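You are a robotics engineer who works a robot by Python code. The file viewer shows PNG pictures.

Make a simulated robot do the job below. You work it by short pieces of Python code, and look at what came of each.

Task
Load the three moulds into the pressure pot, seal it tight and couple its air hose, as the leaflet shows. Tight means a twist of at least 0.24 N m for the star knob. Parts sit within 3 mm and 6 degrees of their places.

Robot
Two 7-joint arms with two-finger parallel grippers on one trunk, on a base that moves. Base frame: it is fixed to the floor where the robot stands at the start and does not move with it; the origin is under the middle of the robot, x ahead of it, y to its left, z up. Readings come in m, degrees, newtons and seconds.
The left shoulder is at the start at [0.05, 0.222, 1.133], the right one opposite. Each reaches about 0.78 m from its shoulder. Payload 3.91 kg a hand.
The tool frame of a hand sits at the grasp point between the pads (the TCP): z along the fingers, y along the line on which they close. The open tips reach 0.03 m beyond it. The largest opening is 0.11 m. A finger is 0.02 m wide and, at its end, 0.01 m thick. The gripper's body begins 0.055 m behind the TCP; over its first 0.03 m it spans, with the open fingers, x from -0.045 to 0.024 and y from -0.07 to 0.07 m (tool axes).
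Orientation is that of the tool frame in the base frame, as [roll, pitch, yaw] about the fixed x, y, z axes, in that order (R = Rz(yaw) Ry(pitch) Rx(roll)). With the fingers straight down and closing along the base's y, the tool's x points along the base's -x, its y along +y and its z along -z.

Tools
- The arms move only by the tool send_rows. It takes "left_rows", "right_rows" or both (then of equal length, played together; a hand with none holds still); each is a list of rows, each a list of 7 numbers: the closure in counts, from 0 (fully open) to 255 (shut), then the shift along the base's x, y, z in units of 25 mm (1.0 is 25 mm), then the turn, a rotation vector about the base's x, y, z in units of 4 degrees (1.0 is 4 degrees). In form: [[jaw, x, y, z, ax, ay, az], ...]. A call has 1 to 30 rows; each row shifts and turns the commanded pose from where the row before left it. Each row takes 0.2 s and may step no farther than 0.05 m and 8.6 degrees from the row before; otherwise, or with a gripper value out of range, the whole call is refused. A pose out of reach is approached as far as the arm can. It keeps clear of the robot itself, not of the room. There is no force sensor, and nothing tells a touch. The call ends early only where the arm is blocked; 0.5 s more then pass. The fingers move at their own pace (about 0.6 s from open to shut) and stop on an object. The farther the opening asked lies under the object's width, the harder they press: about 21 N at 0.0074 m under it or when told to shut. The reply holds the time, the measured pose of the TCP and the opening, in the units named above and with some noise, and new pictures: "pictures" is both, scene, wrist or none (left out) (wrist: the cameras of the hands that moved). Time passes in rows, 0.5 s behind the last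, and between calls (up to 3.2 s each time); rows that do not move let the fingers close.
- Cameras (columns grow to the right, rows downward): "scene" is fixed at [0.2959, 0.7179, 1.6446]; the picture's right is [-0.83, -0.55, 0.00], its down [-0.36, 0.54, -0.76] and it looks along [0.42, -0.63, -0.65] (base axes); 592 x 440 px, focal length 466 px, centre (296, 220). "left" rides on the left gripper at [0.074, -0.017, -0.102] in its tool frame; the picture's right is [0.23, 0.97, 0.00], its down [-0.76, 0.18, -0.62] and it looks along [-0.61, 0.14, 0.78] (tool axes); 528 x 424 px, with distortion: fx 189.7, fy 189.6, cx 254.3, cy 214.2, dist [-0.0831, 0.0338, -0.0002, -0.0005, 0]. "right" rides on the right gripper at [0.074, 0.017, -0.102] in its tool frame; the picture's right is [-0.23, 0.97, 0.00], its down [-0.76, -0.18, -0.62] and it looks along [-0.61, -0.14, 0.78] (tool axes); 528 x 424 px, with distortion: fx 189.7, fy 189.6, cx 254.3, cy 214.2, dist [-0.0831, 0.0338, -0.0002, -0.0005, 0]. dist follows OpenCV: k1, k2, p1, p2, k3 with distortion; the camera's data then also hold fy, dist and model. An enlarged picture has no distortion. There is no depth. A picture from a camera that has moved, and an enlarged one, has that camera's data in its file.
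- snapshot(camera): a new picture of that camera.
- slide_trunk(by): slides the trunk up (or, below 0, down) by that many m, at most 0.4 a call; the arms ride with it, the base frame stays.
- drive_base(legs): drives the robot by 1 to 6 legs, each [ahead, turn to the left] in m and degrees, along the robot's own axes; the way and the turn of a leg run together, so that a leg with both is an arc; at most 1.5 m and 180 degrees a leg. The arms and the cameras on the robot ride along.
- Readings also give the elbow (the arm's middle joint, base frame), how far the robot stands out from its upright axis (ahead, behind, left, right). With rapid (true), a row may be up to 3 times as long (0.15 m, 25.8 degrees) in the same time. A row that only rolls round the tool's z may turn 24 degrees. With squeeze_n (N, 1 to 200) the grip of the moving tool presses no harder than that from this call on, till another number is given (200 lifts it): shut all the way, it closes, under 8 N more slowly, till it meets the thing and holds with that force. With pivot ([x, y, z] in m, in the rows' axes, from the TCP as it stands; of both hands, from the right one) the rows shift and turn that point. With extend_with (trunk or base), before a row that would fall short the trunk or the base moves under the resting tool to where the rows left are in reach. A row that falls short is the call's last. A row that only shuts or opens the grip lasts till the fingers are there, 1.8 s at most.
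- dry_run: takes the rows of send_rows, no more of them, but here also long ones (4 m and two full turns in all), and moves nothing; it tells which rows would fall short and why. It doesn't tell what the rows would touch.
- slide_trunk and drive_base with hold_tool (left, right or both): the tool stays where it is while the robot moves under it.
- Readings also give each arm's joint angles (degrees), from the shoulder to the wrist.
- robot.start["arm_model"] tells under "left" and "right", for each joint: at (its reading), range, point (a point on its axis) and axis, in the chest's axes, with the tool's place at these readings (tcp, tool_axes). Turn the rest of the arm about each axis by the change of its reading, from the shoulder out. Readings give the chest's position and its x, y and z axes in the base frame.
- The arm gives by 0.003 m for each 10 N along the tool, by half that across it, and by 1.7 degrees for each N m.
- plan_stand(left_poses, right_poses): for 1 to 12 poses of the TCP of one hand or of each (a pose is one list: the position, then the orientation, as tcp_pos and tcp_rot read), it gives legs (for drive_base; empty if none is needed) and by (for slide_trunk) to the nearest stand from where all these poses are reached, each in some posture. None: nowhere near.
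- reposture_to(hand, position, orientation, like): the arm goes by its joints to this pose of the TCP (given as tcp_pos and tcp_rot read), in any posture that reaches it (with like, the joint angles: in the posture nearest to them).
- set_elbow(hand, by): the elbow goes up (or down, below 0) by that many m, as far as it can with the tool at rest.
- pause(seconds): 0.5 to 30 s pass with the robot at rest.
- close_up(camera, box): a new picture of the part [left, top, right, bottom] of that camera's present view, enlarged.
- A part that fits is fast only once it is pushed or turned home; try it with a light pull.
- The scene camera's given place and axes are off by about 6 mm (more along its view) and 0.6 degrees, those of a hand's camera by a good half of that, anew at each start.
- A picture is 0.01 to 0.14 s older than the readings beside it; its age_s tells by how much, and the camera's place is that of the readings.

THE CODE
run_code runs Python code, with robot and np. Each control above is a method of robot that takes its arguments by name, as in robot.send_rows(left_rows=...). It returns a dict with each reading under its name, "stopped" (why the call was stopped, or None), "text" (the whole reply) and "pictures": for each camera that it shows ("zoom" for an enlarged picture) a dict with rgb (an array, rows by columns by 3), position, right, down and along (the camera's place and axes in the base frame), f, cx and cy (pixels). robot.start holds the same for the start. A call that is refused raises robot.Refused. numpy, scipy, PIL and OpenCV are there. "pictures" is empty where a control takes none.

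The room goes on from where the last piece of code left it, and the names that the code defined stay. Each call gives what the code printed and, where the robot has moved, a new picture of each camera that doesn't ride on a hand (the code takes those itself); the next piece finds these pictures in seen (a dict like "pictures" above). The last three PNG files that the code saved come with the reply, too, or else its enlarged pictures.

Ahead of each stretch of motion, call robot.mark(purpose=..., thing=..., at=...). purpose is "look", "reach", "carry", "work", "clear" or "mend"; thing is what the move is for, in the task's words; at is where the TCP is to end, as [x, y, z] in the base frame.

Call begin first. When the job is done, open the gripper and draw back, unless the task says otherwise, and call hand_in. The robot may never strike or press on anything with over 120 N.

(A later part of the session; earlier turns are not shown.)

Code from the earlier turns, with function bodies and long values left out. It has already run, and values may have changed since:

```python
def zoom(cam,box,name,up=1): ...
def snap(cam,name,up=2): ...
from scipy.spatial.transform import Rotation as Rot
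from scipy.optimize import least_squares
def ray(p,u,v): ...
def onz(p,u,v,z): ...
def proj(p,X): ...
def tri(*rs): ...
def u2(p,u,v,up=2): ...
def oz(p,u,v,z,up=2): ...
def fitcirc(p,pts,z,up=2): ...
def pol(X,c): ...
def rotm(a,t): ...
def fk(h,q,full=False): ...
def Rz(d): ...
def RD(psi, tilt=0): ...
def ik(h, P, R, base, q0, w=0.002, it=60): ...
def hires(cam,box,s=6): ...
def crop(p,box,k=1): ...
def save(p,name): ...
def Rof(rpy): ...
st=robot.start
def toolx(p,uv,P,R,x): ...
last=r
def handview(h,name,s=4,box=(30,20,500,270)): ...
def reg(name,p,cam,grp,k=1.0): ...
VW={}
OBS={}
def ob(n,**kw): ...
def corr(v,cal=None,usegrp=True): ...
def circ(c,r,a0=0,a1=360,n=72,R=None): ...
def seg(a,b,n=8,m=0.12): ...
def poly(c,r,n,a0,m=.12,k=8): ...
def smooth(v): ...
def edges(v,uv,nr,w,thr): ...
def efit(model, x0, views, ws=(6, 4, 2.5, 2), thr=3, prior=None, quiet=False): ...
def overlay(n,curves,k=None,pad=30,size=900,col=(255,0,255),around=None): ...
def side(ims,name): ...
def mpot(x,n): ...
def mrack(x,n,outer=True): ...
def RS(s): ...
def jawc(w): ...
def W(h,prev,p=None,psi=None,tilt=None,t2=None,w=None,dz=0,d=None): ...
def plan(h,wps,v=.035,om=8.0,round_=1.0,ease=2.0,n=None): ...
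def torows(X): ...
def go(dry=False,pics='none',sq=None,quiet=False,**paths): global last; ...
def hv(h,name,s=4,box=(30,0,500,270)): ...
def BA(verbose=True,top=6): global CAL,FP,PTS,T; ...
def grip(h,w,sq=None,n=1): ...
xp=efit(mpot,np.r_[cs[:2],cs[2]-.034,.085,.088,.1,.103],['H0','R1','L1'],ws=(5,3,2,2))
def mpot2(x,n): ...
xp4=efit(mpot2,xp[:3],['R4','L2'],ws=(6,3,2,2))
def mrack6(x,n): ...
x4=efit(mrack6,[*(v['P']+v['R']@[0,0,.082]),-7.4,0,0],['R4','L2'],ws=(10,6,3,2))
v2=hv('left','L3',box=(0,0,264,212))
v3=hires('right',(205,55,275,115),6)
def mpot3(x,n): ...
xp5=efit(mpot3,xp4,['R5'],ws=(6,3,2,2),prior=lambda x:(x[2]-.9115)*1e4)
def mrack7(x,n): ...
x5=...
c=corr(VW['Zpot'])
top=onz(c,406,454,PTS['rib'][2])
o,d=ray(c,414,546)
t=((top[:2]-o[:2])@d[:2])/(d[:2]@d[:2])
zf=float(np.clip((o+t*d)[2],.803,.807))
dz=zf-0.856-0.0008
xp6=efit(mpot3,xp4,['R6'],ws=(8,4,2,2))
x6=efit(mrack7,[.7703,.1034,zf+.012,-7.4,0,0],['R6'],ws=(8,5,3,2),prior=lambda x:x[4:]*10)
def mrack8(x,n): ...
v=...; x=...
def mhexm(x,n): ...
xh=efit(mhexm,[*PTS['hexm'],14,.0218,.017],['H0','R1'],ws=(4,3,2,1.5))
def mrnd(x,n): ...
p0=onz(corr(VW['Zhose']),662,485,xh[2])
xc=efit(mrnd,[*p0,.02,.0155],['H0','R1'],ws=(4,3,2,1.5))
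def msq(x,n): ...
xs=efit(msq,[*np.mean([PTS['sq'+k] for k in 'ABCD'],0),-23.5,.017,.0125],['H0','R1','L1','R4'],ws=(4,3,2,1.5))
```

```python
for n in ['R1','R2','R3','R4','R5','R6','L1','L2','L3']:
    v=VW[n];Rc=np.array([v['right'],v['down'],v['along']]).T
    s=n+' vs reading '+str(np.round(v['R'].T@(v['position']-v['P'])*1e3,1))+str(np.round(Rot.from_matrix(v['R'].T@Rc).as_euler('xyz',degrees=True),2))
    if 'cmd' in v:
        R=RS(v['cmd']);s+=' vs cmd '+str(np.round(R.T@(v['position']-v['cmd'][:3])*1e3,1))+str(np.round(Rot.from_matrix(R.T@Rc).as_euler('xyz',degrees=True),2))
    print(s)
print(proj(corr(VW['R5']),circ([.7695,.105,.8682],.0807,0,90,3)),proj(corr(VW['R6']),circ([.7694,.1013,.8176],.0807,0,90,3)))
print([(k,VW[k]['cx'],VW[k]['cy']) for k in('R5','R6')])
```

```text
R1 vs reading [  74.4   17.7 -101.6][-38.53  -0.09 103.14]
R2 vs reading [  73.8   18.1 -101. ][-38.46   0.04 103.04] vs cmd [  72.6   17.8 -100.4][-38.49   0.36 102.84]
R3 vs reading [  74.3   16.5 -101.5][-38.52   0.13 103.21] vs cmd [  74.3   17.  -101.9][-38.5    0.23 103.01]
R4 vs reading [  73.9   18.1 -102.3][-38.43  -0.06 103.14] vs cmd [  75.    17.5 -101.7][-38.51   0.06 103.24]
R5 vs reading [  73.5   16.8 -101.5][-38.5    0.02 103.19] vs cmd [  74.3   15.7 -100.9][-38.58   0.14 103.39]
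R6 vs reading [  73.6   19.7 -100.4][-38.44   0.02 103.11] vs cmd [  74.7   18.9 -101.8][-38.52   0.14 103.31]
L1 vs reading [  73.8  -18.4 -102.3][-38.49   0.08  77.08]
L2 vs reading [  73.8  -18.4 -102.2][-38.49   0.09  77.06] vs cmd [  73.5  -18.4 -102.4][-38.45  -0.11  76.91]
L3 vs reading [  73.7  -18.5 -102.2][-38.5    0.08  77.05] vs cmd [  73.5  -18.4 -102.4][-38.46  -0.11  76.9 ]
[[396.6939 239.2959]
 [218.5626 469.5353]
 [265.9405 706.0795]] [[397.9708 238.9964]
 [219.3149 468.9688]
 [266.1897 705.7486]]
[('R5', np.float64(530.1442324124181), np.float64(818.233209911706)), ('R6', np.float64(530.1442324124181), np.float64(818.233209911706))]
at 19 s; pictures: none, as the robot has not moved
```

```python
MNT={'right':np.array([.074,.0172,-.1018]),'left':np.array([.074,-.0172,-.1018])}
BIAS={'right':np.array([.0008,.0007,0.]),'left':np.zeros(3)}
def fixpos(v):
    if 'pos0' not in v:v['pos0']=np.array(v['position']);v['P0']=v['P'].copy()
    h=v['cam'];Ps=[v['pos0']-v['R']@MNT[h],v['P0'],v['P0']]
    if 'cmd' in v:Ps+=[v['cmd'][:3]+BIAS[h]]*2
    v['P']=np.mean(Ps,0);v['position']=v['P']+v['R']@MNT[h]
for n in ['HL0','zl1']:VW[n].update(P=np.array(st['left_tcp_pos']),R=Rof(st['left_tcp_rot']))
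for n in ['HR0','zr1']:VW[n].update(P=np.array(st['right_tcp_pos']),R=Rof(st['right_tcp_rot']))
for n,v in VW.items():
    if 'P' in v:fixpos(v)
_hv=hv
def hv(h,name,s=4,box=(30,0,500,270)):
    v=_hv(h,name,s,box);fixpos(v);return v
OBS['sqB'].pop('L1');OBS['sqA'].pop('R1')
BA(top=3)
Pl,Rl=VW['HL0']['P'],VW['HL0']['R']
c=corr(VW['H0'])
q=crop(c,[2060,760,2283,1200],2.5)
def tpl(p,uv,P,R,ax,val):
    o,d=ray(p,*uv);o=R.T@(o-P);d=R.T@d;return o+d*(val-o[ax])/d[ax]
def tbox(P,R,x0,x1,y0,y1,z0,z1):
    C=[P+R@np.array([x,y,z]) for x in(x0,x1) for y in(y0,y1) for z in(z0,z1)]
    return [seg(C[i],C[j],10,0) for i in range(8) for j in range(i+1,8) if bin(i^j).count('1')==1]
def gmodel(P,R,w,sides=(1,-1)):
    L=[]
    for s in sides:
        L+=tbox(P,R,-.01,.01,s*w/2,s*(w/2+.01),0,.0305)+tbox(P,R,-.012,.012,s*w/2,s*(w/2+.015),-.038,0)+tbox(P,R,-.014,.014,s*(w/2+.002),s*(w/2+.018),-.055,-.038)
    return L
rail=lambda P,R:tbox(P,R,-.024,.024,-.06,.06,-.07,-.055)
v=VW['R4'];v1=VW['R1']
side([overlay('H0',gmodel(Pl,Rl,.1103,(1,)),size=900,pad=60),overlay('L2',gmodel(v['P'],v['R'],.022)+rail(v['P'],v['R']),size=900,pad=60)],'a.png')
side([overlay(corr(v1,usegrp=False),gmodel(v1['P'],v1['R'],.1103,(1,))+rail(v1['P'],v1['R']),around=gmodel(v1['P'],v1['R'],.1103,(1,)),size=900,pad=60)],'b.png')
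```

```text
T 0.7993 +- 0.0013 rms 0.54 finger [0.0095 0.0305 0.0008]
scene [1.6 0.  6.8] [-0.26 -0.1  -0.26] sd [1.3 1.6 1.5] [0.07 0.06 0.07]
left [-2.5  0.4 -2.2] [-0.26  0.5  -0.26] sd [0.4 0.7 1. ] [0.1  0.08 0.07]
right [-3.2  0.3 -5.1] [ 0.46  0.28 -0.19] sd [0.2 0.7 1. ] [0.08 0.07 0.06]
L0 [-0.2 -0.1  0.1] [-0.01 -0.04  0.01]
L1 [0.1 0.  0.2] [ 0.01  0.04 -0.01]
L2 [ 0.1  0.  -0. ] [-0.02  0.03 -0.  ]
R0 [0. 0. 0.] [ 0.01 -0.03  0.04]
R1 [-0.2  0.2 -0.3] [-0.06  0.03 -0.02]
R2 [-0.3 -0.4  0.3] [ 0.04 -0.05 -0.03]
R3 [ 0.1 -0.1 -0.2] [ 0.01  0.   -0.02]
R4 [-0.3 -0.1 -0.2] [0.05 0.03 0.01]
(2.9, 'rib', 'R1', array([ 0.3, -3.4]))
(2.5, 'or1', 'R1', array([-0.,  3.]))
(2.4, 'w1b', 'R1', array([-2.5, -1.4]))
at 19 s; pictures: a.png, b.png
```

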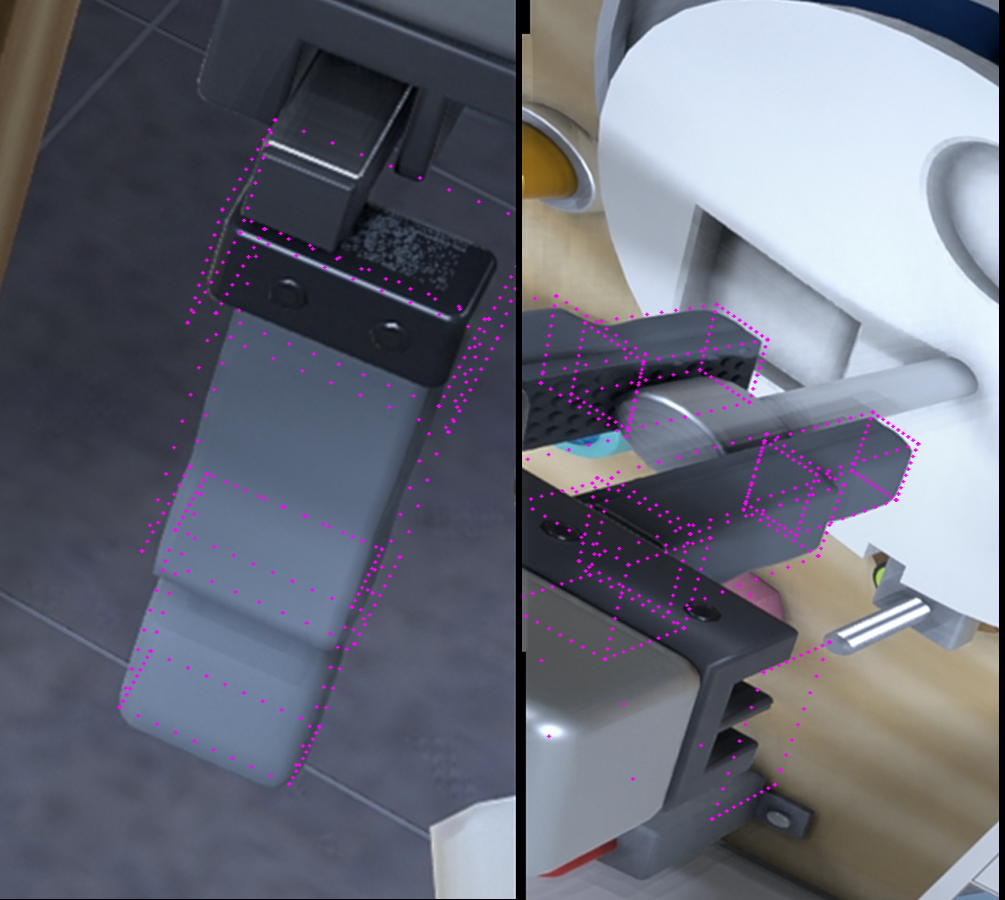

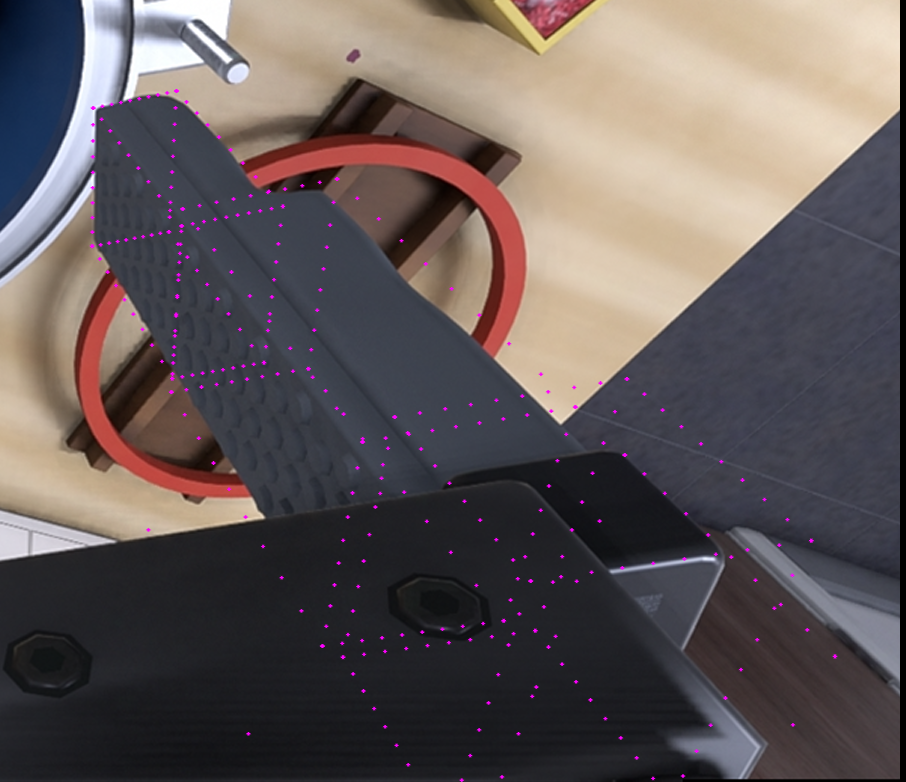

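```python
def curve_tri(va,pa,vb,pb):
    ca,cb=corr(VW[va]),corr(VW[vb]);pb=np.array(pb,float)
    t=np.linspace(0,len(pb)-1,400);D=np.stack([np.interp(t,np.arange(len(pb)),pb[:,j]) for j in range(2)],1)
    out=[]
    for uv in pa:
        ra=ray(ca,*uv);c=[tri(ra,ray(cb,*q)) for q in D];c=[k for k in c if .79<k[0][2]<.87]
        if c:
            b=min(c,key=lambda k:k[1][0]);out.append(np.r_[b[0],b[1][0]])
    return np.array(out)
hoseS=[(845,488),(800,462),(760,451),(700,447),(650,435),(620,405),(618,370),(598,320),(585,265),(555,235),(470,222),(410,238),(380,275),(385,320),(410,360),(415,400)]
print(curve_tri('R1',[(668,672),(666,685),(663,705),(660,725)],'Zhose',[(862,497)]+hoseS))
print(curve_tri('R2',[(1685,12),(1630,120),(1570,240),(1520,345),(1480,400),(1430,460),(1370,560),(1295,680),(1350,765),(1450,728),(1530,620),(1650,487),(1740,457)],'Zhose',hoseS))
xh=efit(mhexm,xh,['H0','R1'],ws=(3,2,1.5));xc=efit(mrnd,xc,['H0','R1'],ws=(3,2,1.5));xs=efit(msq,xs,['H0','R1','L1','R4'],ws=(3,2,1.5))
xp=efit(mpot,xp,['H0','R1','L1'],ws=(3,2,2))
xp6=efit(mpot3,xp4,['R6'],ws=(8,4,2,2));x6=efit(mrack8,[.7696,.1034,.818,-7.4,0,0],['R6'],ws=(8,5,3,2),prior=lambda x:np.r_[(x[3]+7.4)*100,x[4:]*100])
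print(PTS['coup'],PTS['or1'])
```

```text
[[ 0.8918 -0.0995  0.8407  0.    ]
 [ 0.9015 -0.1007  0.8406  0.    ]
 [ 0.9166 -0.1026  0.8408  0.    ]
 [ 0.9376 -0.1066  0.8334  0.0001]]
[[ 0.9527 -0.1092  0.8262  0.0002]
 [ 0.9684 -0.1127  0.8183  0.    ]
 [ 0.9894 -0.1184  0.8094  0.0001]
 [ 1.0105 -0.1276  0.8063  0.0001]
 [ 1.021  -0.1377  0.8056  0.    ]
 [ 1.0332 -0.1507  0.8033  0.    ]
 [ 1.0573 -0.1705  0.8051  0.0001]
 [ 1.0929 -0.1978  0.8027  0.    ]
 [ 1.1391 -0.1801  0.8017  0.    ]
 [ 1.1354 -0.143   0.8034  0.    ]
 [ 1.1017 -0.1159  0.8019  0.    ]
 [ 1.0382 -0.1302  0.8675  0.0001]
 [ 1.0593 -0.0751  0.824   0.    ]]
fit [ 1.035  -0.0391  0.8374 13.3888  0.0219  0.0166] med 0.27 n 192
fit [ 0.95   -0.0721  0.8371  0.0199  0.0151] med 0.24 n 279
fit [  0.6976   0.3795   0.8369 -24.0953   0.0173   0.0133] med 0.31 n 256
fit [0.7702 0.1035 0.9108 0.0849 0.088  0.1001 0.103 ] med 0.35 n 812
fit [0.7692 0.1034 0.9109] med 0.24 n 67
fit [ 0.7699  0.1029  0.8176 -7.4     0.0003  0.0002] med 0.22 n 99
[ 0.8747 -0.0966  0.8514] [ 0.9124 -0.161   0.8264]
at 19 s; pictures: none, as the robot has not moved
```

```python
robot.mark(purpose='clear',thing='mould rack',at=[.768,.103,.985])
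grip('right',.04)
robot.mark(purpose='reach',thing='round mould',at=[.95,-.072,.8535])
def fresh(h,wps,**k): return plan(h,wps,**k)
wp=[dict(dz=.045,v=.025),dict(dz=.055,psi=0,w=.05),dict(p=[.93,-.052,.99],psi=60,w=.06),dict(p=[.9492,-.0728,.945],psi=70),dict(p=[.9492,-.0728,.90],v=.025)]
X=plan('right',wp,v=.04);r=go(dry=True,right=X)
if 'every row' in r['text']:
    go(right=X);v=hv('right','R7');save(v,'a.png')
    v2=hv('left','L4',box=(0,0,264,212));save(v2,'b.png')
```

```text
right t 19.2 cmd [  0.768    0.1029   0.8976  -7.2      0.       0.     162.441 ] err mm [1.2 0.9 1.5] deg [-0.09  0.11 -0.2 ] w 0.0404 q [99.3, 29.8, -110.1, 109.0, -87.1, 72.9, 110.2] elb [0.811, -0.1678, 1.1729] chest 1.1358
["right joints allow a turn about the tool's z of: [60.0, -280.0]"]
16 rows; every row is in reach
right t 22.8 cmd [  0.9492  -0.0728   0.9     70.       0.       0.     116.1615] err mm [-0.8  1.2 -0.4] deg [0.01 0.32 0.3 ] w 0.0595 q [95.7, 56.3, -106.1, 88.9, -86.4, 78.9, -12.9] elb [0.7796, -0.3004, 1.1459] chest 1.1319
["right joints allow a turn about the tool's z of: [180.0, -160.0]"]
at 23 s; pictures: scene, a.png, b.png
```

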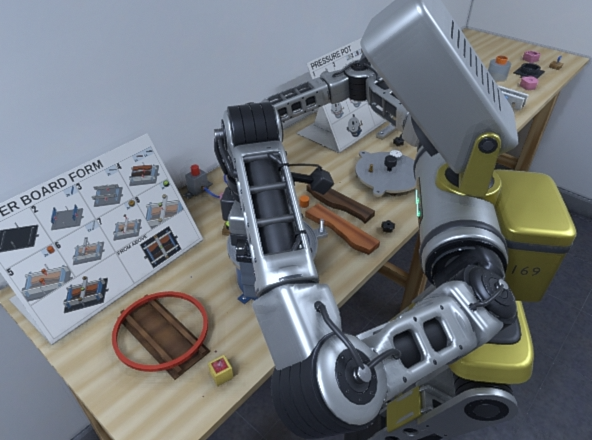

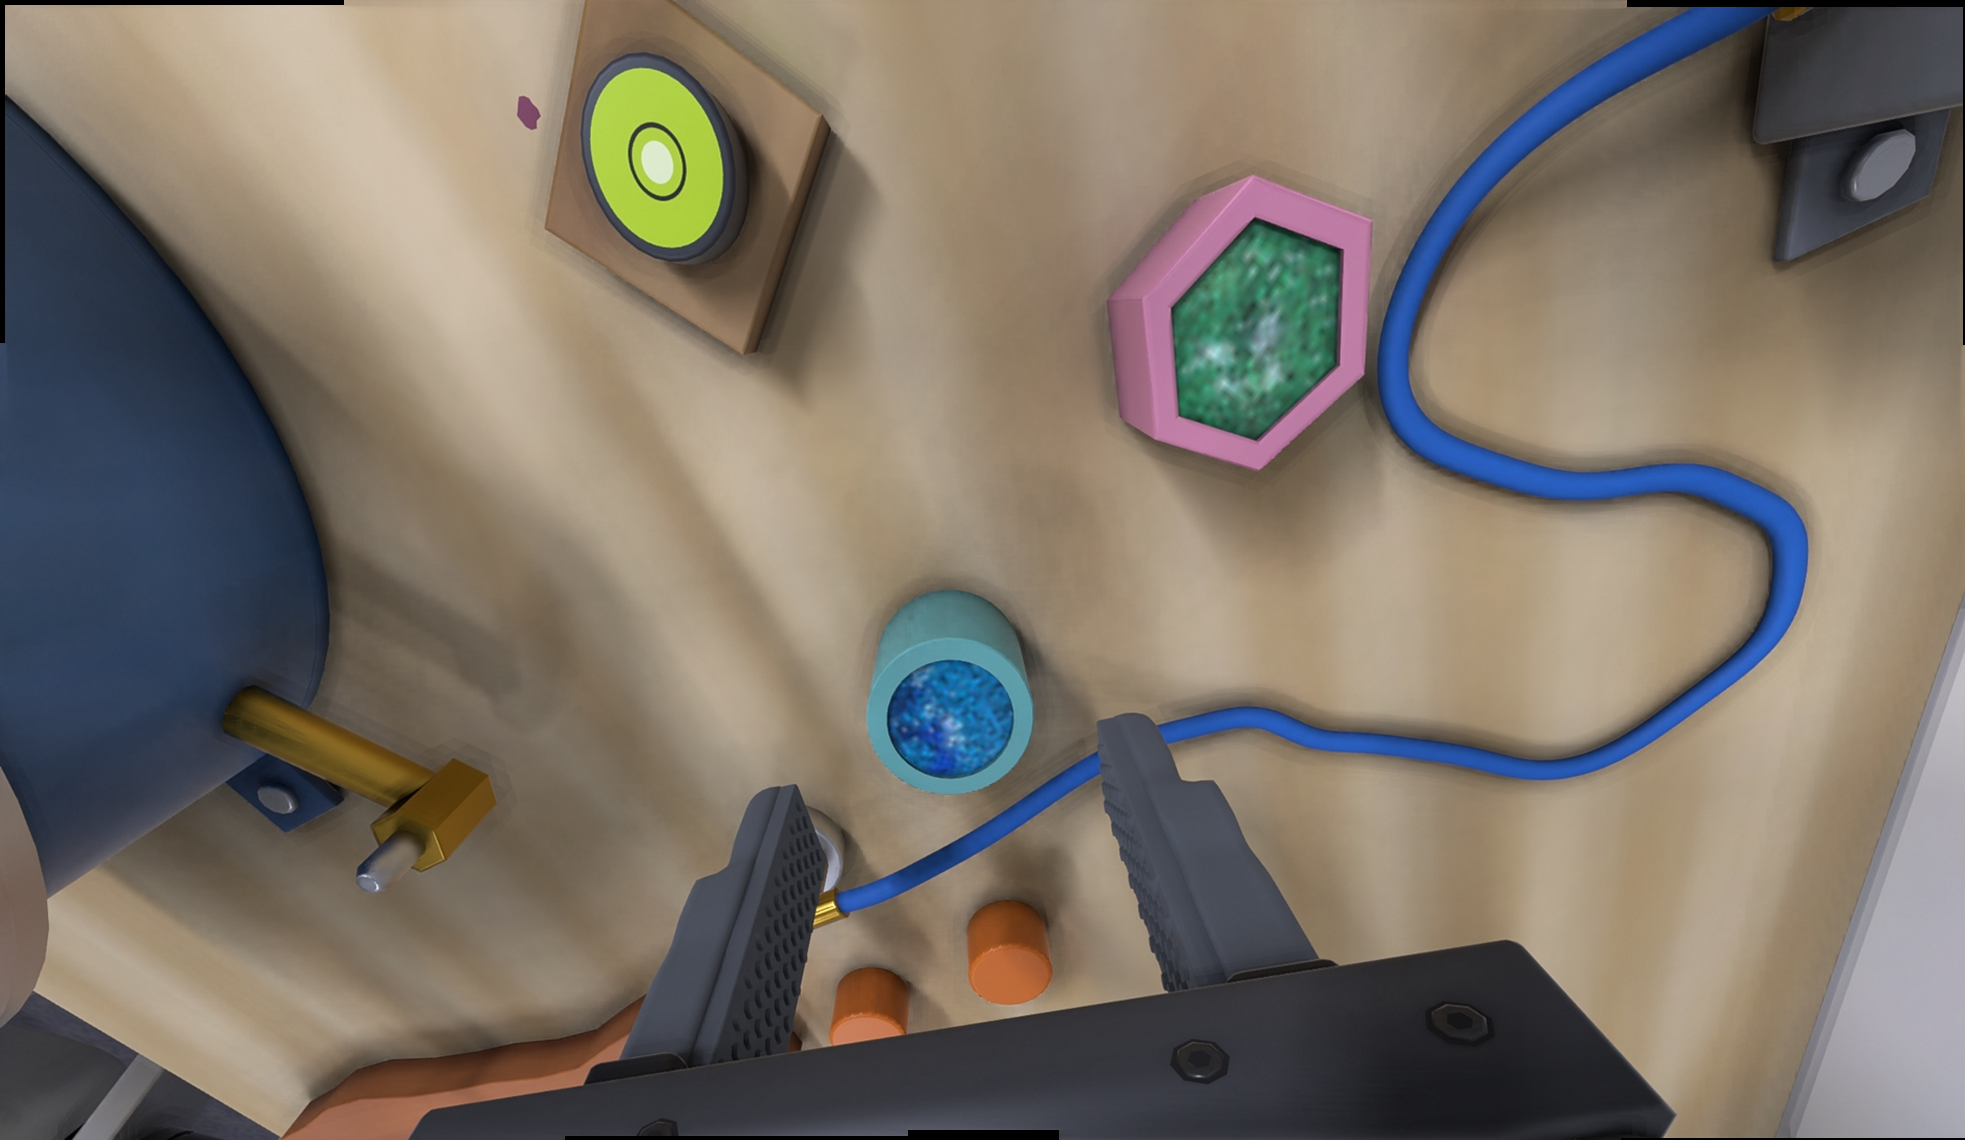

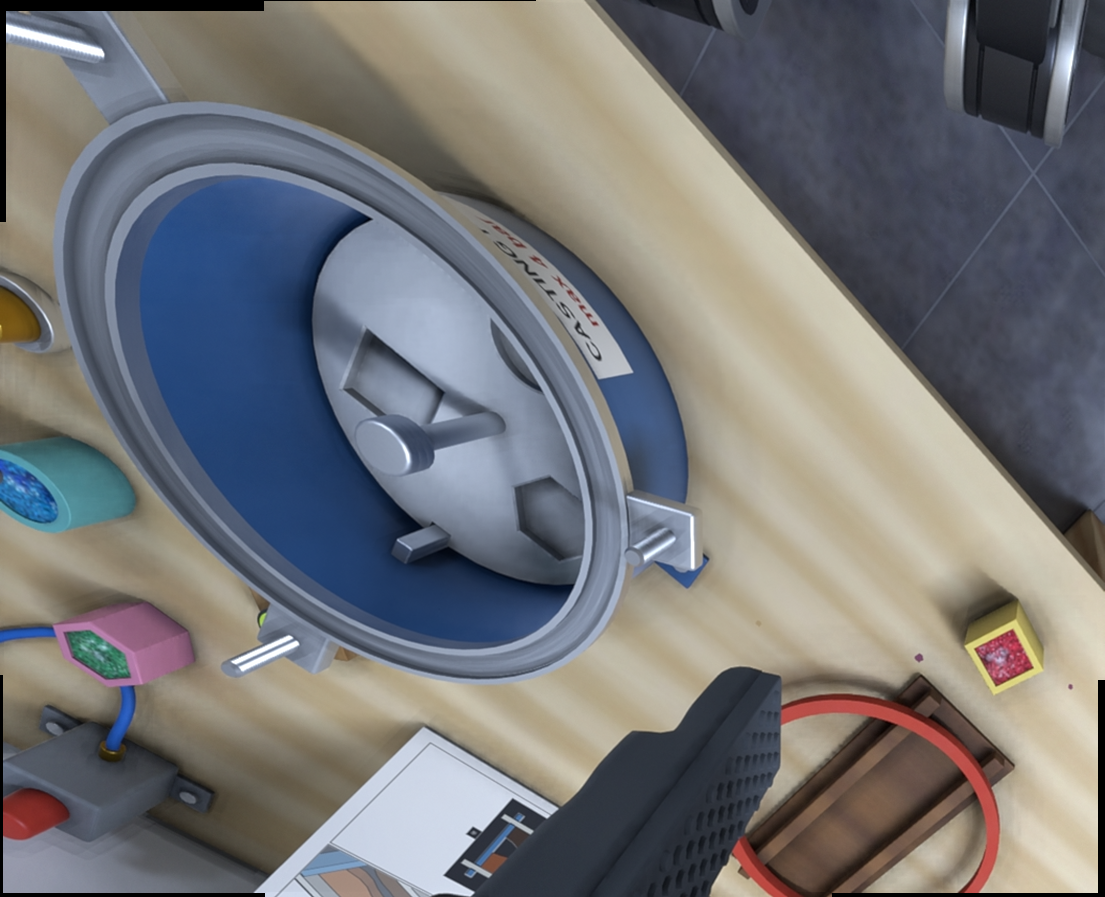

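```python
ob('inlet',R7=(370,884));ob('or1',R7=(1010,976));ob('bolt2',R7=(1884,164));ob('t_speck3',R7=(528,112),R1=(908,746));ob('level',R7=(657,161),R1=(867,783));ob('hexm',R7=(1258,333))
BA(top=3)
def intool(v,X):
    c=corr(v);c0=corr(v,usegrp=False)
    Rc=np.array([c['right'],c['down'],c['along']]);R0=np.array([c0['right'],c0['down'],c0['along']])
    X0=c0['position']+R0.T@(Rc@(np.array(X)-c['position']))
    return v['R'].T@(X0-v['P'])
v=VW['R7']
x7=efit(lambda x,n:[circ(x[:3],.0199),circ(x[:3],.0151)],xc[:3],['R7'],ws=(8,4,2,2),prior=lambda x:(x[2]-.8372)*3e3)
t=intool(v,x7);print('mould in tool',t)
xh7=efit(mhexm,xh,['R7','H0','R1'],ws=(6,3,2,1.5))
d=v['R']@t;print(d)
if np.hypot(*d[:2])<.005:
    go(right=plan('right',[dict(d=[d[0],d[1],-.015],w=.056),dict(dz=d[2]+.0165+.015)],v=.02,ease=1.5))
    grip('right',0.)
    v=hv('right','R8',box=(160,110,360,270));save(v,'a.png')
```

```text
T 0.7992 +- 0.0012 rms 0.55 finger [0.0095 0.0305 0.0007]
scene [ 1.8 -0.3  7. ] [-0.29 -0.12 -0.28] sd [1.3 1.6 1.4] [0.07 0.06 0.07]
left [-2.5  0.3 -1.9] [-0.26  0.51 -0.27] sd [0.4 0.7 1. ] [0.1  0.08 0.07]
right [-3.2  0.2 -4.7] [ 0.46  0.28 -0.18] sd [0.2 0.6 1. ] [0.08 0.06 0.06]
L0 [-0.2 -0.1  0.1] [-0.01 -0.05  0.01]
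L1 [0.  0.  0.2] [ 0.01  0.04 -0.01]
L2 [ 0.1  0.  -0.1] [-0.02  0.03 -0.  ]
R0 [ 0.1  0.  -0. ] [ 0.   -0.01  0.03]
R1 [-0.1  0.3 -0.5] [-0.06  0.04 -0.04]
R2 [-0.3 -0.3  0.3] [ 0.03 -0.05 -0.01]
R3 [ 0.2 -0.1 -0.2] [ 0.    0.01 -0.02]
R4 [-0.4 -0.  -0.4] [ 0.06  0.03 -0.01]
R7 [-0.   0.   0.5] [-0.01 -0.03  0.06]
(3.2, 'or1', 'R1', array([-2. ,  3.4]))
(2.9, 'rib', 'R1', array([ 0.3, -3.4]))
(2.4, 'w1b', 'R1', array([-2.5, -1.5]))
fit [ 0.9491 -0.0713  0.8361] med 0.42 n 145
mould in tool [0.0011 0.0001 0.0634]
fit [ 1.0338 -0.038   0.8382 13.2589  0.0215  0.0164] med 0.34 n 288
[ 0.0001  0.001  -0.0634]
right t 24.0 cmd [  0.9493  -0.0718   0.8531  70.       0.       0.     125.4174] err mm [ 0.4  0.4 -0.4] deg [0.01 0.32 0.2 ] w 0.0561 q [91.2, 54.2, -108.9, 86.2, -87.9, 72.3, -13.2] elb [0.7851, -0.2918, 1.1276] chest 1.132
["right joints allow a turn about the tool's z of: [180.0, -160.0]"]
right t 25.0 cmd [  0.9493  -0.0718   0.8531  70.       0.       0.     255.    ] err mm [ 0.4  0.5 -0.3] deg [0.01 0.32 0.2 ] w 0.0385 q [91.2, 54.2, -108.8, 86.3, -87.9, 72.4, -13.1] elb [0.7858, -0.2942, 1.128] chest 1.132
["right joints allow a turn about the tool's z of: [180.0, -160.0]"]
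at 25 s; pictures: scene, a.png
```

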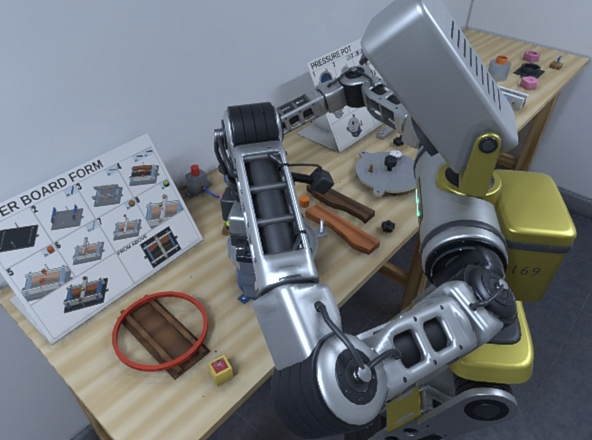

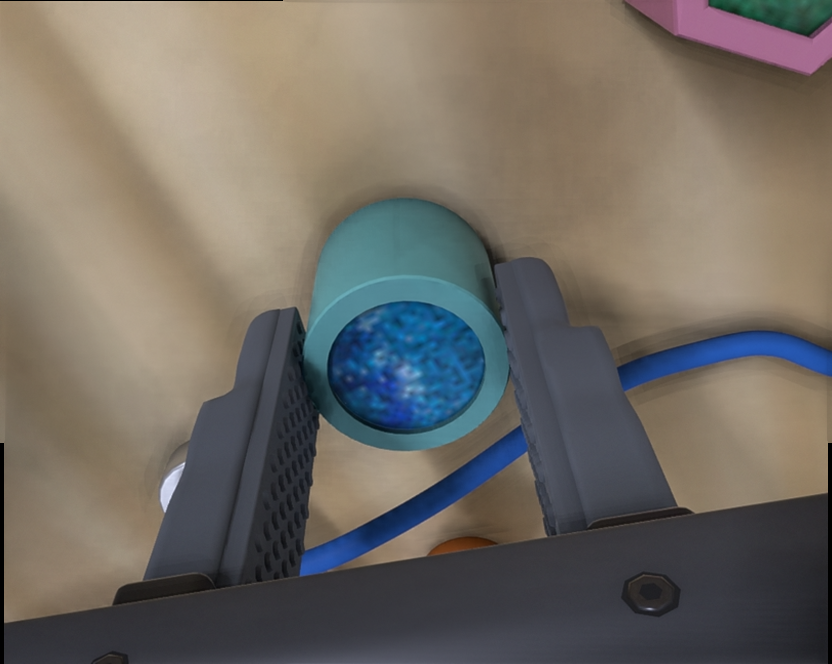

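```python
PC=np.array([.7700,.1033]);PA=-7.4
def pk(a,r=.048): return PC+r*np.array([np.cos(np.radians(PA+a)),np.sin(np.radians(PA+a))])
def mcyl(x,n):
    R=Rot.from_rotvec(np.radians([x[3],x[4],0])).as_matrix();c=np.array(x[:3]);a=VW[n]['cmd'][3]
    return [circ(c,.0199,R=R),circ(c,.0151,R=R),circ(c+R@[0,0,-.038],.0199,a-65,a+45,n=24,R=R)]
v=VW['R8'];x8=efit(mcyl,[*(v['P']+v['R']@[0,0,.0165]),0,0],['R8'],ws=(8,4,2,2));t8=intool(v,x8[:3]);print(t8)
g=pk(180)-(RD(PA)@t8)[:2]-BIAS['right'][:2];print(g)
robot.mark(purpose='carry',thing='round mould',at=[g[0],g[1],.863])
X=plan('right',[dict(dz=.06,v=.03),dict(p=[.92,-.05,1.025],psi=50),dict(p=[g[0]+.01,g[1]-.008,1.025],psi=-3),dict(p=[g[0],g[1],.99],psi=PA),dict(p=[g[0],g[1],.884],v=.028)],v=.04)
r=go(dry=True,right=X)
if 'every row' in r['text']:
    go(right=X);v=hv('right','R9',box=(110,20,420,270));save(v,'a.png')
    v2=hv('left','L5',box=(0,0,264,212))
```

```text
fit [ 0.9495 -0.0725  0.8367 -0.6245  0.523 ] med 0.53 n 165
[-0.0014  0.0001  0.0162]
[0.723  0.1087]
19 rows; every row is in reach
right t 29.3 cmd [  0.723    0.1087   0.884   -7.4      0.       0.     255.    ] err mm [ 1.9  1.2 -0.4] deg [ 0.1  -0.01  0.3 ] w 0.0385 q [100.9, 25.3, -113.4, 114.9, -88.7, 68.8, 120.0] elb [0.808, -0.1489, 1.175] chest 1.1317
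["right joints allow a turn about the tool's z of: [50.0, -290.0]"]
at 29 s; pictures: scene, a.png
```

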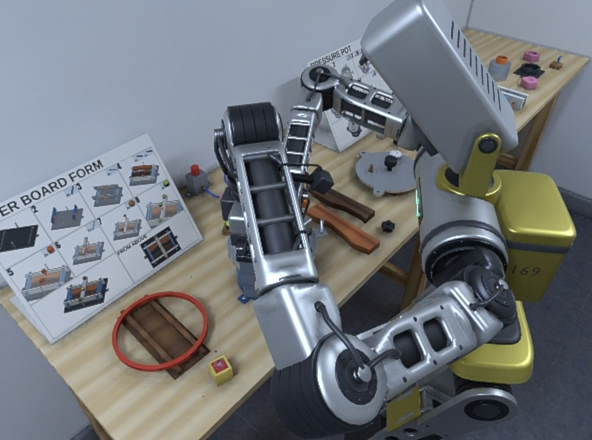

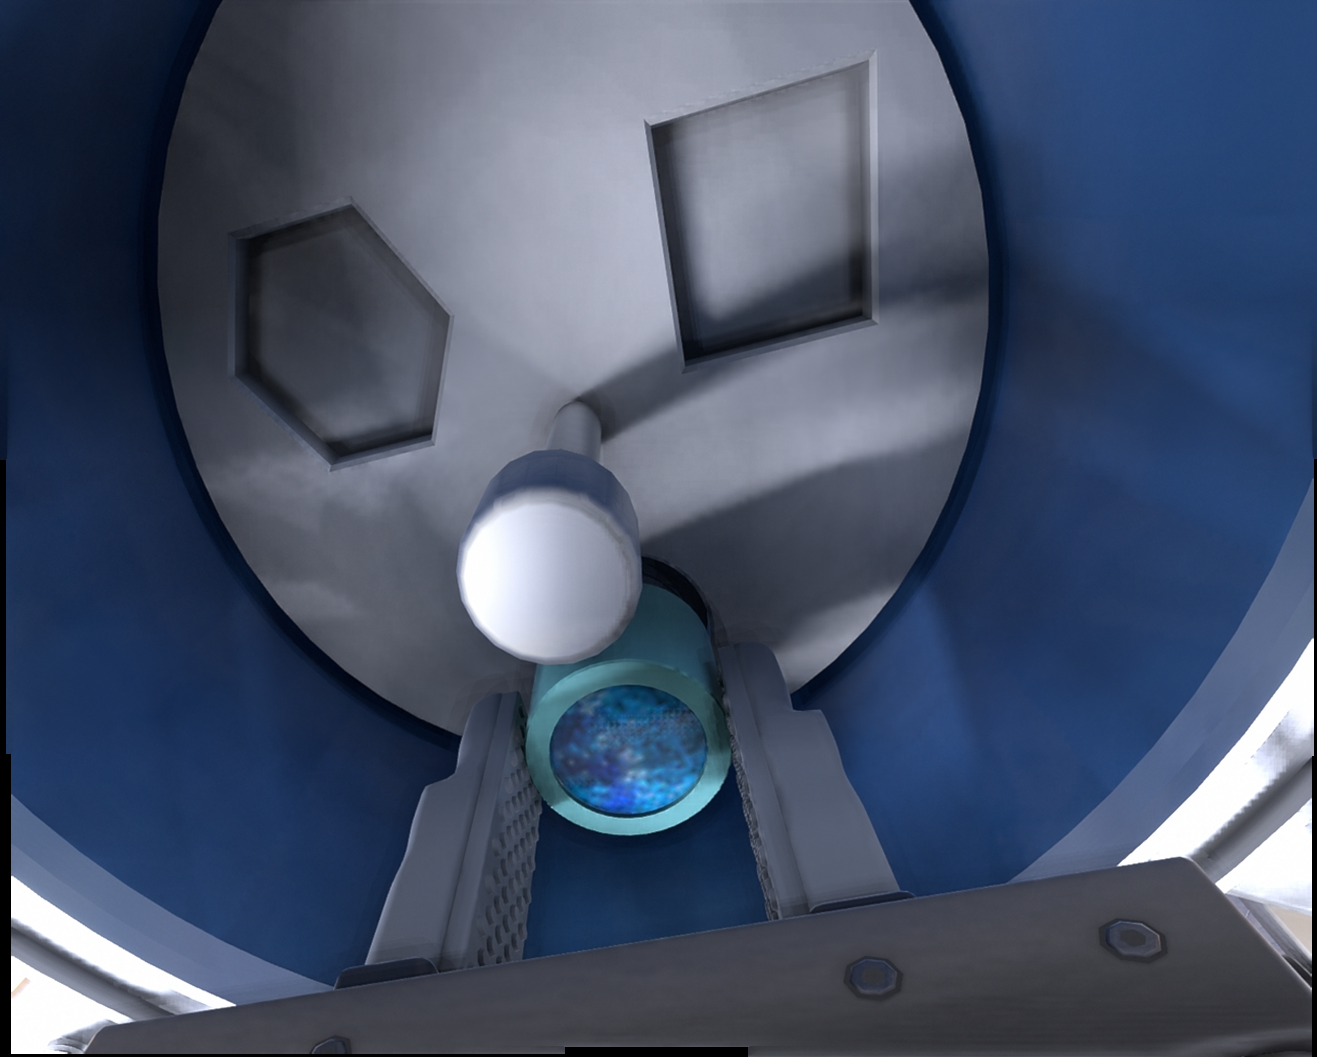

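```python
def e2(d): return np.array([np.cos(np.radians(d)),np.sin(np.radians(d)),0.])
def rackpts(h=.019,rh=.0237,r=.048):
    sq=[r*e2(-60)+[a*h,b*h,0] for a,b in((1,1),(1,-1),(-1,-1),(-1,1))]
    hx=[r*e2(60)+rh*e2(a) for a in(30,-30,-90,-150,150,90)]
    return np.array(sq+hx)
def rackfit(n,uvs,x0,arcs,free=False):
    c=corr(VW[n]);idx=[i for i,u in enumerate(uvs) if u is not None];U=np.array([uvs[i] for i in idx],float)
    def pr(x):
        P=(rackpts(*x[4:7]) if free else rackpts(*RK))[idx]@Rz(x[3]).T+x[:3]
        return (proj(c,P)-U).ravel()*1.5
    x0=np.r_[x0,RK] if free else np.array(x0)
    if len(idx)>=3: x0[:4]=least_squares(lambda y:pr(np.r_[y,x0[4:]]),x0[:4],x_scale=[1e-3]*3+[1]).x
    x=efit(lambda x,n:[circ(x[:3],.0807,x[3]+a,x[3]+b,n=int(abs(b-a)/3)) for a,b in arcs],x0,[n],ws=(5,3,2),prior=pr)
    print('corner res',np.round(pr(x)/1.5,1));return x
RK=(.019,.0237,.048)
x3=rackfit('R3',[(591,322),(765,277),(771,452),(618,487),(267,397),(363,373),(439,450),(417,536),(335,553),(258,491)],[1.017,-.312,.811,170.8],[(8,130),(-130,-8)],True)
RK=tuple(x3[4:7])
x9=rackfit('R9',[(644,120),(877,50),(879,324),(682,372),(228,234),(352,197),(454,316),(435,445),(330,470),(228,374)],[.77,.1033,.818,-7.4],[(45,150),(-150,-45)])
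def mcyl2(x,n):
    R=Rot.from_rotvec(np.radians([x[3],x[4],0])).as_matrix();c=np.array(x[:3]);a=VW[n]['cmd'][3]
    return [circ(c,.0199,R=R),circ(c,.0151,R=R),circ(c+R@[0,0,-.038],.0199,a-70,a-15,n=20,R=R)]
v=VW['R9'];m9=efit(mcyl2,[*(v['P']+v['R']@t8),0,0],['R9'],ws=(6,4,2,2),prior=lambda x:x[3:]*2)
Rm=Rot.from_rotvec(np.radians([m9[3],m9[4],0])).as_matrix();foot=m9[:3]+Rm@[0,0,-.038];pock=x9[:3]+.048*e2(x9[3]+180)
print('foot',foot,'pocket',pock,'diff',(pock-foot)*1e3,intool(v,m9[:3]))
side([overlay('R9',mcyl2(m9,'R9')+[circ(pock,.0205),circ(pock,.0215)],size=800)],'a.png')
```

```text
fit [  1.0162  -0.3118   0.8111 170.7178   0.0189   0.0233   0.048 ] med 0.2 n 97
corner res [ 0.1  0.5  1.4  1.8  0.   2.7 -1.3  1.5  0.  -0.  -0.5  0.1 -1.5 -0.2
  0.   1.2 -2.7  2.7  0.   0.7]
fit [ 0.7707  0.104   0.8173 -7.497 ] med 0.27 n 84
corner res [ 0.8 -0.8 -0.1 -0.2 -0.6  0.2 -0.3  1.6  0.4 -0.  -2.7  0.6 -1.9 -1.
 -2.6 -1.6 -1.7 -0.5  0.3  2.2]
fit [0.7231 0.1103 0.8671 0.22   0.4605] med 0.51 n 163
foot [0.7228 0.1105 0.8291] pocket [0.7231 0.1102 0.8173] diff [  0.3685  -0.213  -11.7866] [-0.0013 -0.0005  0.0163]
at 29 s; pictures: a.png
```

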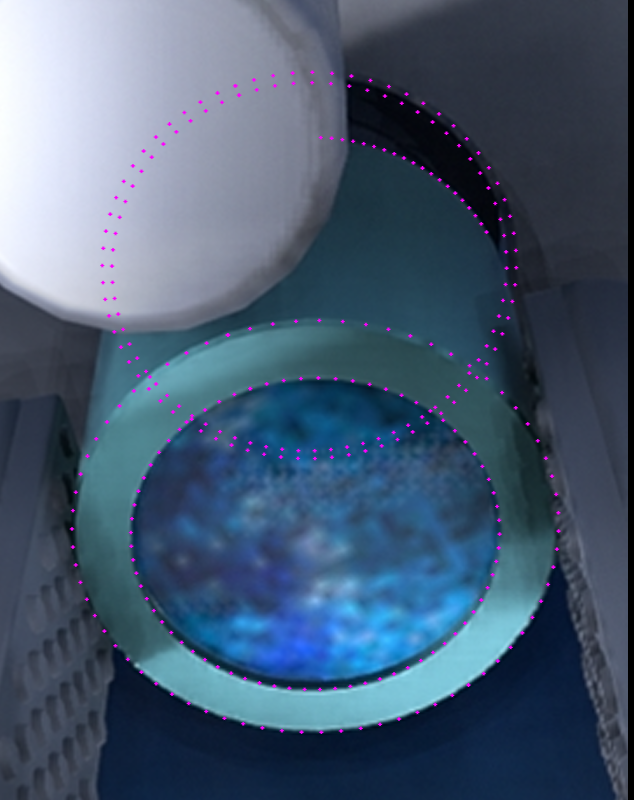

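```python
go(right=plan('right',[dict(d=[.0003,-.0002,-.008],v=.008),dict(dz=-.0122,v=.005)],ease=1))
v=hv('right','R10',box=(110,20,420,270))
def shiftuv(n0,n1,x,dz): return [tuple(u) if 5<u[1] else None for u in proj(corr(VW[n1]),rackpts(*RK)@Rz(x[3]).T+x[:3])]
x10=efit(lambda x,n:[circ(x[:3],.0807,-7.5+a,-7.5+b,n=35) for a,b in[(55,150),(-150,-55)]],x9[:3],['R10'],ws=(8,5,3,2))
m10=efit(lambda x,n:mcyl2(x,n)[:2],[*(v['P']+v['R']@t8),0,0],['R10'],ws=(6,4,2,2),prior=lambda x:x[3:]*2)
print('top above rack',m10[:3]-(x10+.048*e2(180-7.5)),intool(v,m10[:3]))
save(v,'a.png')
```

```text
right t 30.6 cmd [  0.7233   0.1085   0.8638  -7.4      0.       0.     255.    ] err mm [ 1.8 -0.  -0.6] deg [ 0.  -0.   0.3] w 0.0385 q [98.4, 24.8, -115.0, 114.0, -91.6, 67.2, 120.5] elb [0.8121, -0.1448, 1.1651] chest 1.1317
["right joints allow a turn about the tool's z of: [50.0, -290.0]"]
fit [0.7704 0.1041 0.8177] med 0.18 n 65
fit [ 0.7235  0.1095  0.8475  0.3323 -0.289 ] med 0.51 n 104
top above rack [ 0.0007 -0.0008  0.0298] [-0.0012 -0.0007  0.0156]
at 31 s; pictures: scene, a.png
```

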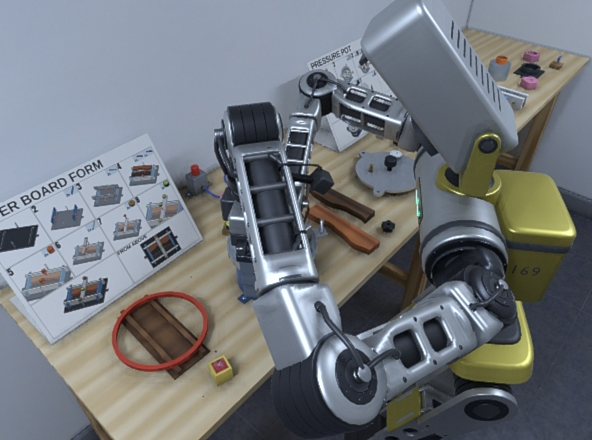

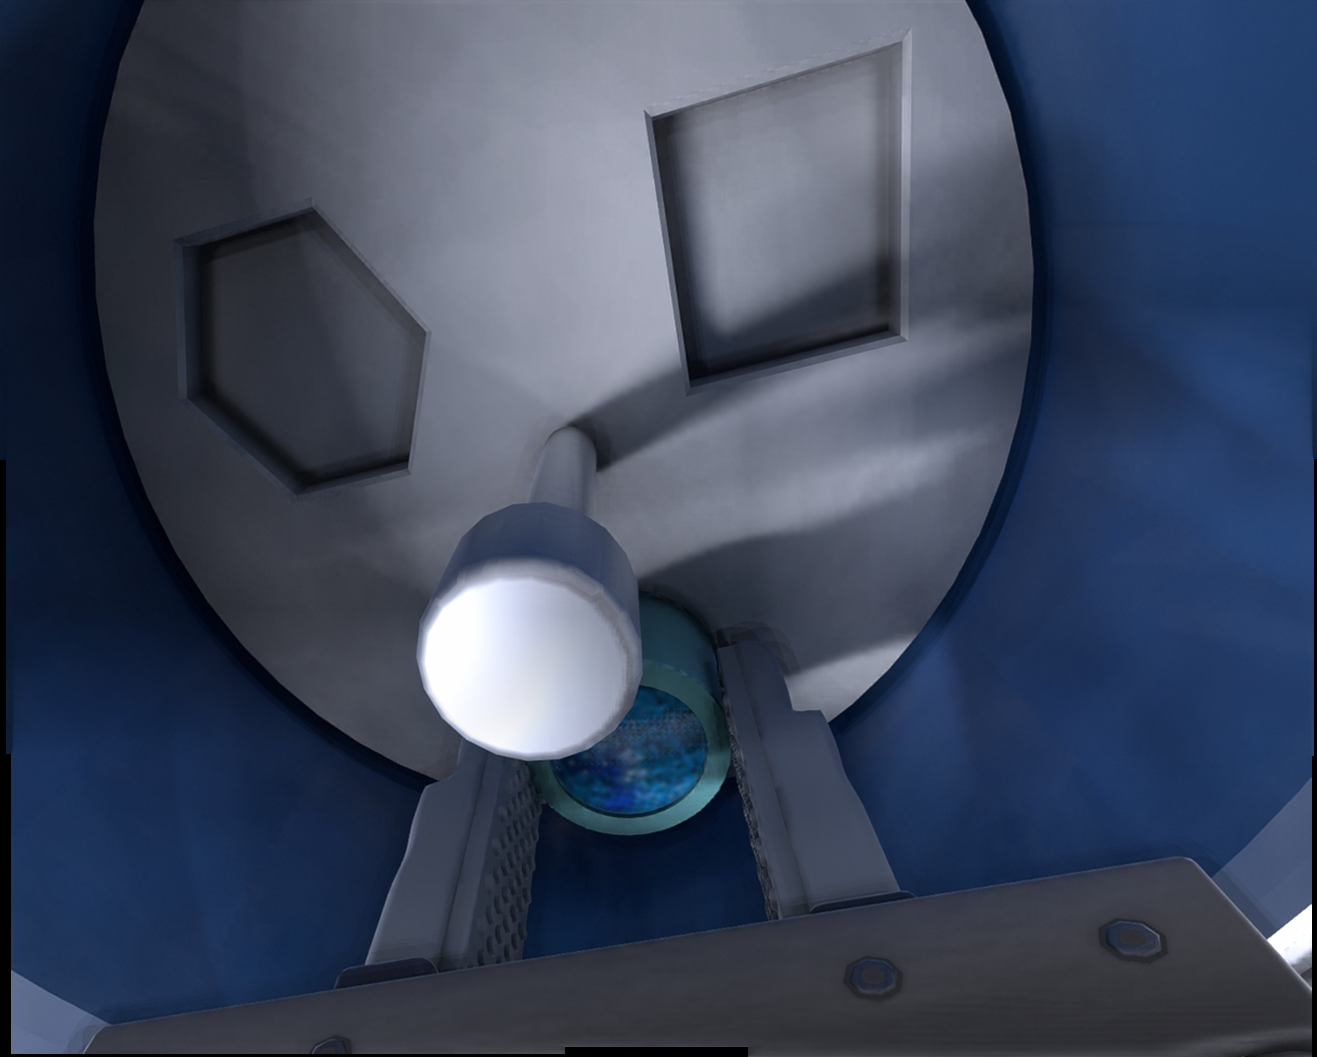

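```python
robot.mark(purpose='clear',thing='round mould',at=[.723,.1085,.985])
grip('right',.049)
robot.mark(purpose='reach',thing='hex mould',at=[1.0343,-.0385,.854])
wp=[dict(dz=.08,v=.028),dict(dz=.05,psi=8),dict(p=[.98,-.025,1.0],psi=112,w=.056),dict(p=[1.0338,-.039,.95],psi=133.2),dict(p=[1.0338,-.039,.90],v=.025)]
X=plan('right',wp,v=.04,om=8.4);r=go(dry=True,right=X)
if 'every row' in r['text']:
    go(right=X);v=hv('right','R11',box=(110,20,420,270))
    h11=efit(lambda x,n:poly(x[:3],.0219,6,x[3],m=.2)+poly(x[:3],.0166,6,x[3],m=.2),xh[:4],['R11'],ws=(10,5,3,2),prior=lambda x:(x[2]-.8372)*3e3)
    t=intool(v,h11[:3]);print(t)
    side([overlay('R11',poly(h11[:3],.0219,6,h11[3])+poly(h11[:3],.0166,6,h11[3]),size=900,pad=300)],'a.png')
```

```text
right t 31.1 cmd [  0.7233   0.1085   0.8638  -7.4      0.       0.     141.6152] err mm [ 1.9 -0.  -0.6] deg [ 0.  -0.   0.3] w 0.0486 q [98.4, 24.8, -115.0, 113.9, -91.6, 67.2, 120.5] elb [0.8121, -0.1448, 1.1651] chest 1.1316
["right joints allow a turn about the tool's z of: [50.0, -290.0]"]
24 rows; every row is in reach
right t 36.3 cmd [  1.0338  -0.039    0.9    133.2      0.       0.     125.4174] err mm [ 0.7 -0.8 -0.2] deg [ 0.    0.14 -0.2 ] w 0.0559 q [90.0, 38.9, -100.0, 55.5, -84.2, 81.9, -91.3] elb [0.8104, -0.2121, 1.1315] chest 1.1317
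["right joints allow a turn about the tool's z of: [260.0, -80.0]"]
fit [ 1.0342 -0.0388  0.8367 13.6144] med 0.33 n 97
[0.0002 0.0001 0.0629]
at 36 s; pictures: scene, a.png
```

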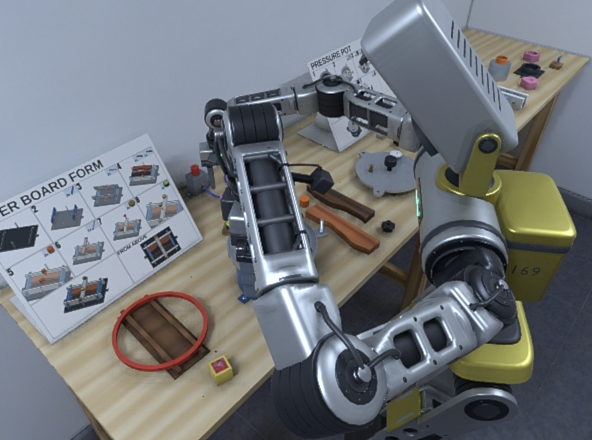

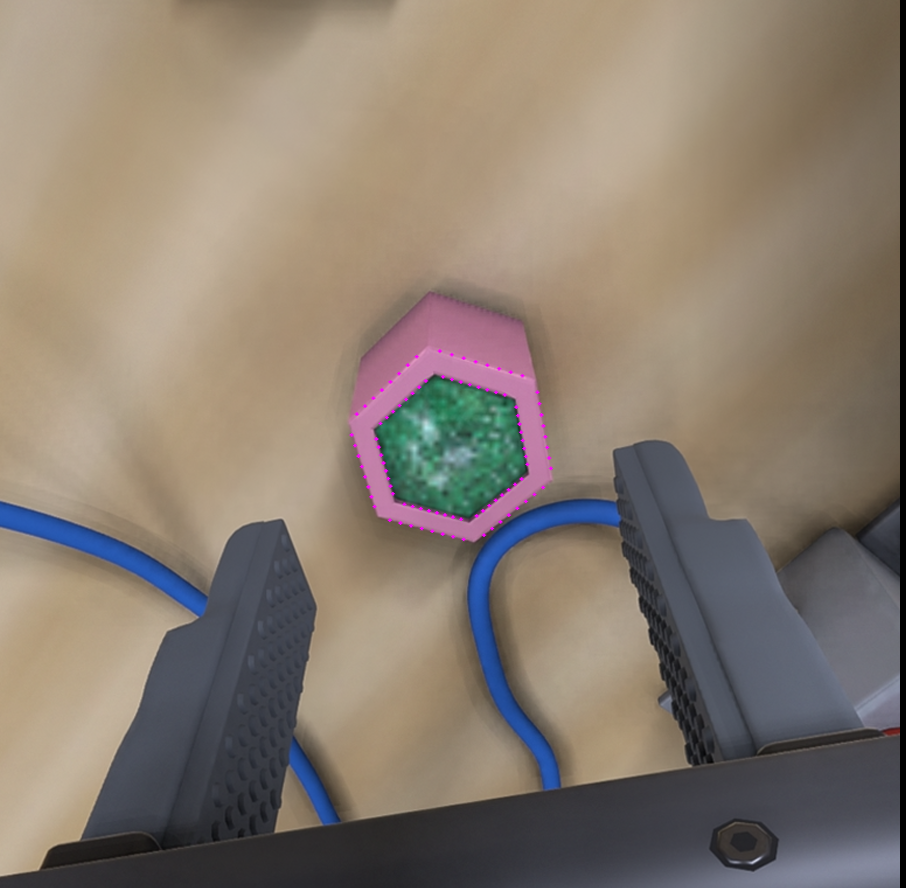

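```python
d=v['R']@t
go(right=plan('right',[dict(d=[d[0],d[1],-.015],psi=133.6,w=.052),dict(dz=d[2]+.0165+.015)],v=.02,ease=1.5),quiet=True)
grip('right',0.)
v=hv('right','R12',box=(160,110,360,270))
def mhex3(x,n,foot=True):
    R=Rot.from_rotvec(np.radians([x[4],x[5],0])).as_matrix();c=np.array(x[:3])
    L=poly([0,0,0],.0218,6,x[3],m=.2)+poly([0,0,0],.0165,6,x[3],m=.2)
    if foot:
        f=poly([0,0,-.038],.0218,6,x[3],m=.2);L+=[f[0],f[5]]
    return [l@R.T+c for l in L]
h12=efit(mhex3,[*(v['P']+v['R']@[0,0,.0165]),133.6,0,0],['R12'],ws=(8,4,2,2),prior=lambda x:x[4:]*1);t12=intool(v,h12[:3]);print(t12)
im1=overlay('R12',mhex3(h12,0),size=600,pad=80)
PC=np.array([.7703,.1036]);PA=-7.5
psi=202.5-(h12[3]-133.6)
g=pk(60)-(RD(psi)@t12)[:2]-BIAS['right'][:2];print(g,psi)
robot.mark(purpose='carry',thing='hex mould',at=[g[0],g[1],.864])
X=plan('right',[dict(dz=.06,v=.03),dict(p=[.995,-.015,1.025],psi=152),dict(p=[g[0]+.012,g[1]-.008,1.025],psi=psi-4),dict(p=[g[0],g[1],.99],psi=psi),dict(p=[g[0],g[1],.884],v=.028)],v=.04)
r=go(dry=True,right=X)
if 'every row' in r['text'] and .034<last['right_grip_width']<.04:
    go(right=X);v=hv('right','R13',box=(110,20,420,270));save(v,'b.png');save(im1,'a.png')
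```

```text
["right joints allow a turn about the tool's z of: [260.0, -70.0]"]
right t 38.0 cmd [  1.0336  -0.0388   0.8536 133.6      0.       0.     255.    ] err mm [ 1.6  1.2 -0.2] deg [ 0.    0.14 -0.1 ] w 0.0373 q [85.4, 36.8, -102.1, 52.0, -83.6, 76.2, -93.2] elb [0.8098, -0.2033, 1.1092] chest 1.1344
["right joints allow a turn about the tool's z of: [260.0, -70.0]"]
fit [  1.035   -0.0381   0.8368 133.2435  -1.2519   0.1379] med 0.38 n 112
[-0.0005 -0.0002  0.0164]
[0.7982 0.141 ] 202.8564503206823
18 rows; every row is in reach
right t 42.0 cmd [  0.7982   0.141    0.884  202.8565   0.       0.     255.    ] err mm [ 2.  -0.8 -0.5] deg [-0.09 -0.04 -0.16] w 0.0373 q [89.8, 24.7, -101.4, 95.7, -91.2, 78.7, -106.1] elb [0.8112, -0.14, 1.1304] chest 1.1364
["right joints allow a turn about the tool's z of: [270.0, -60.0]"]
at 42 s; pictures: scene, b.png, a.png
```

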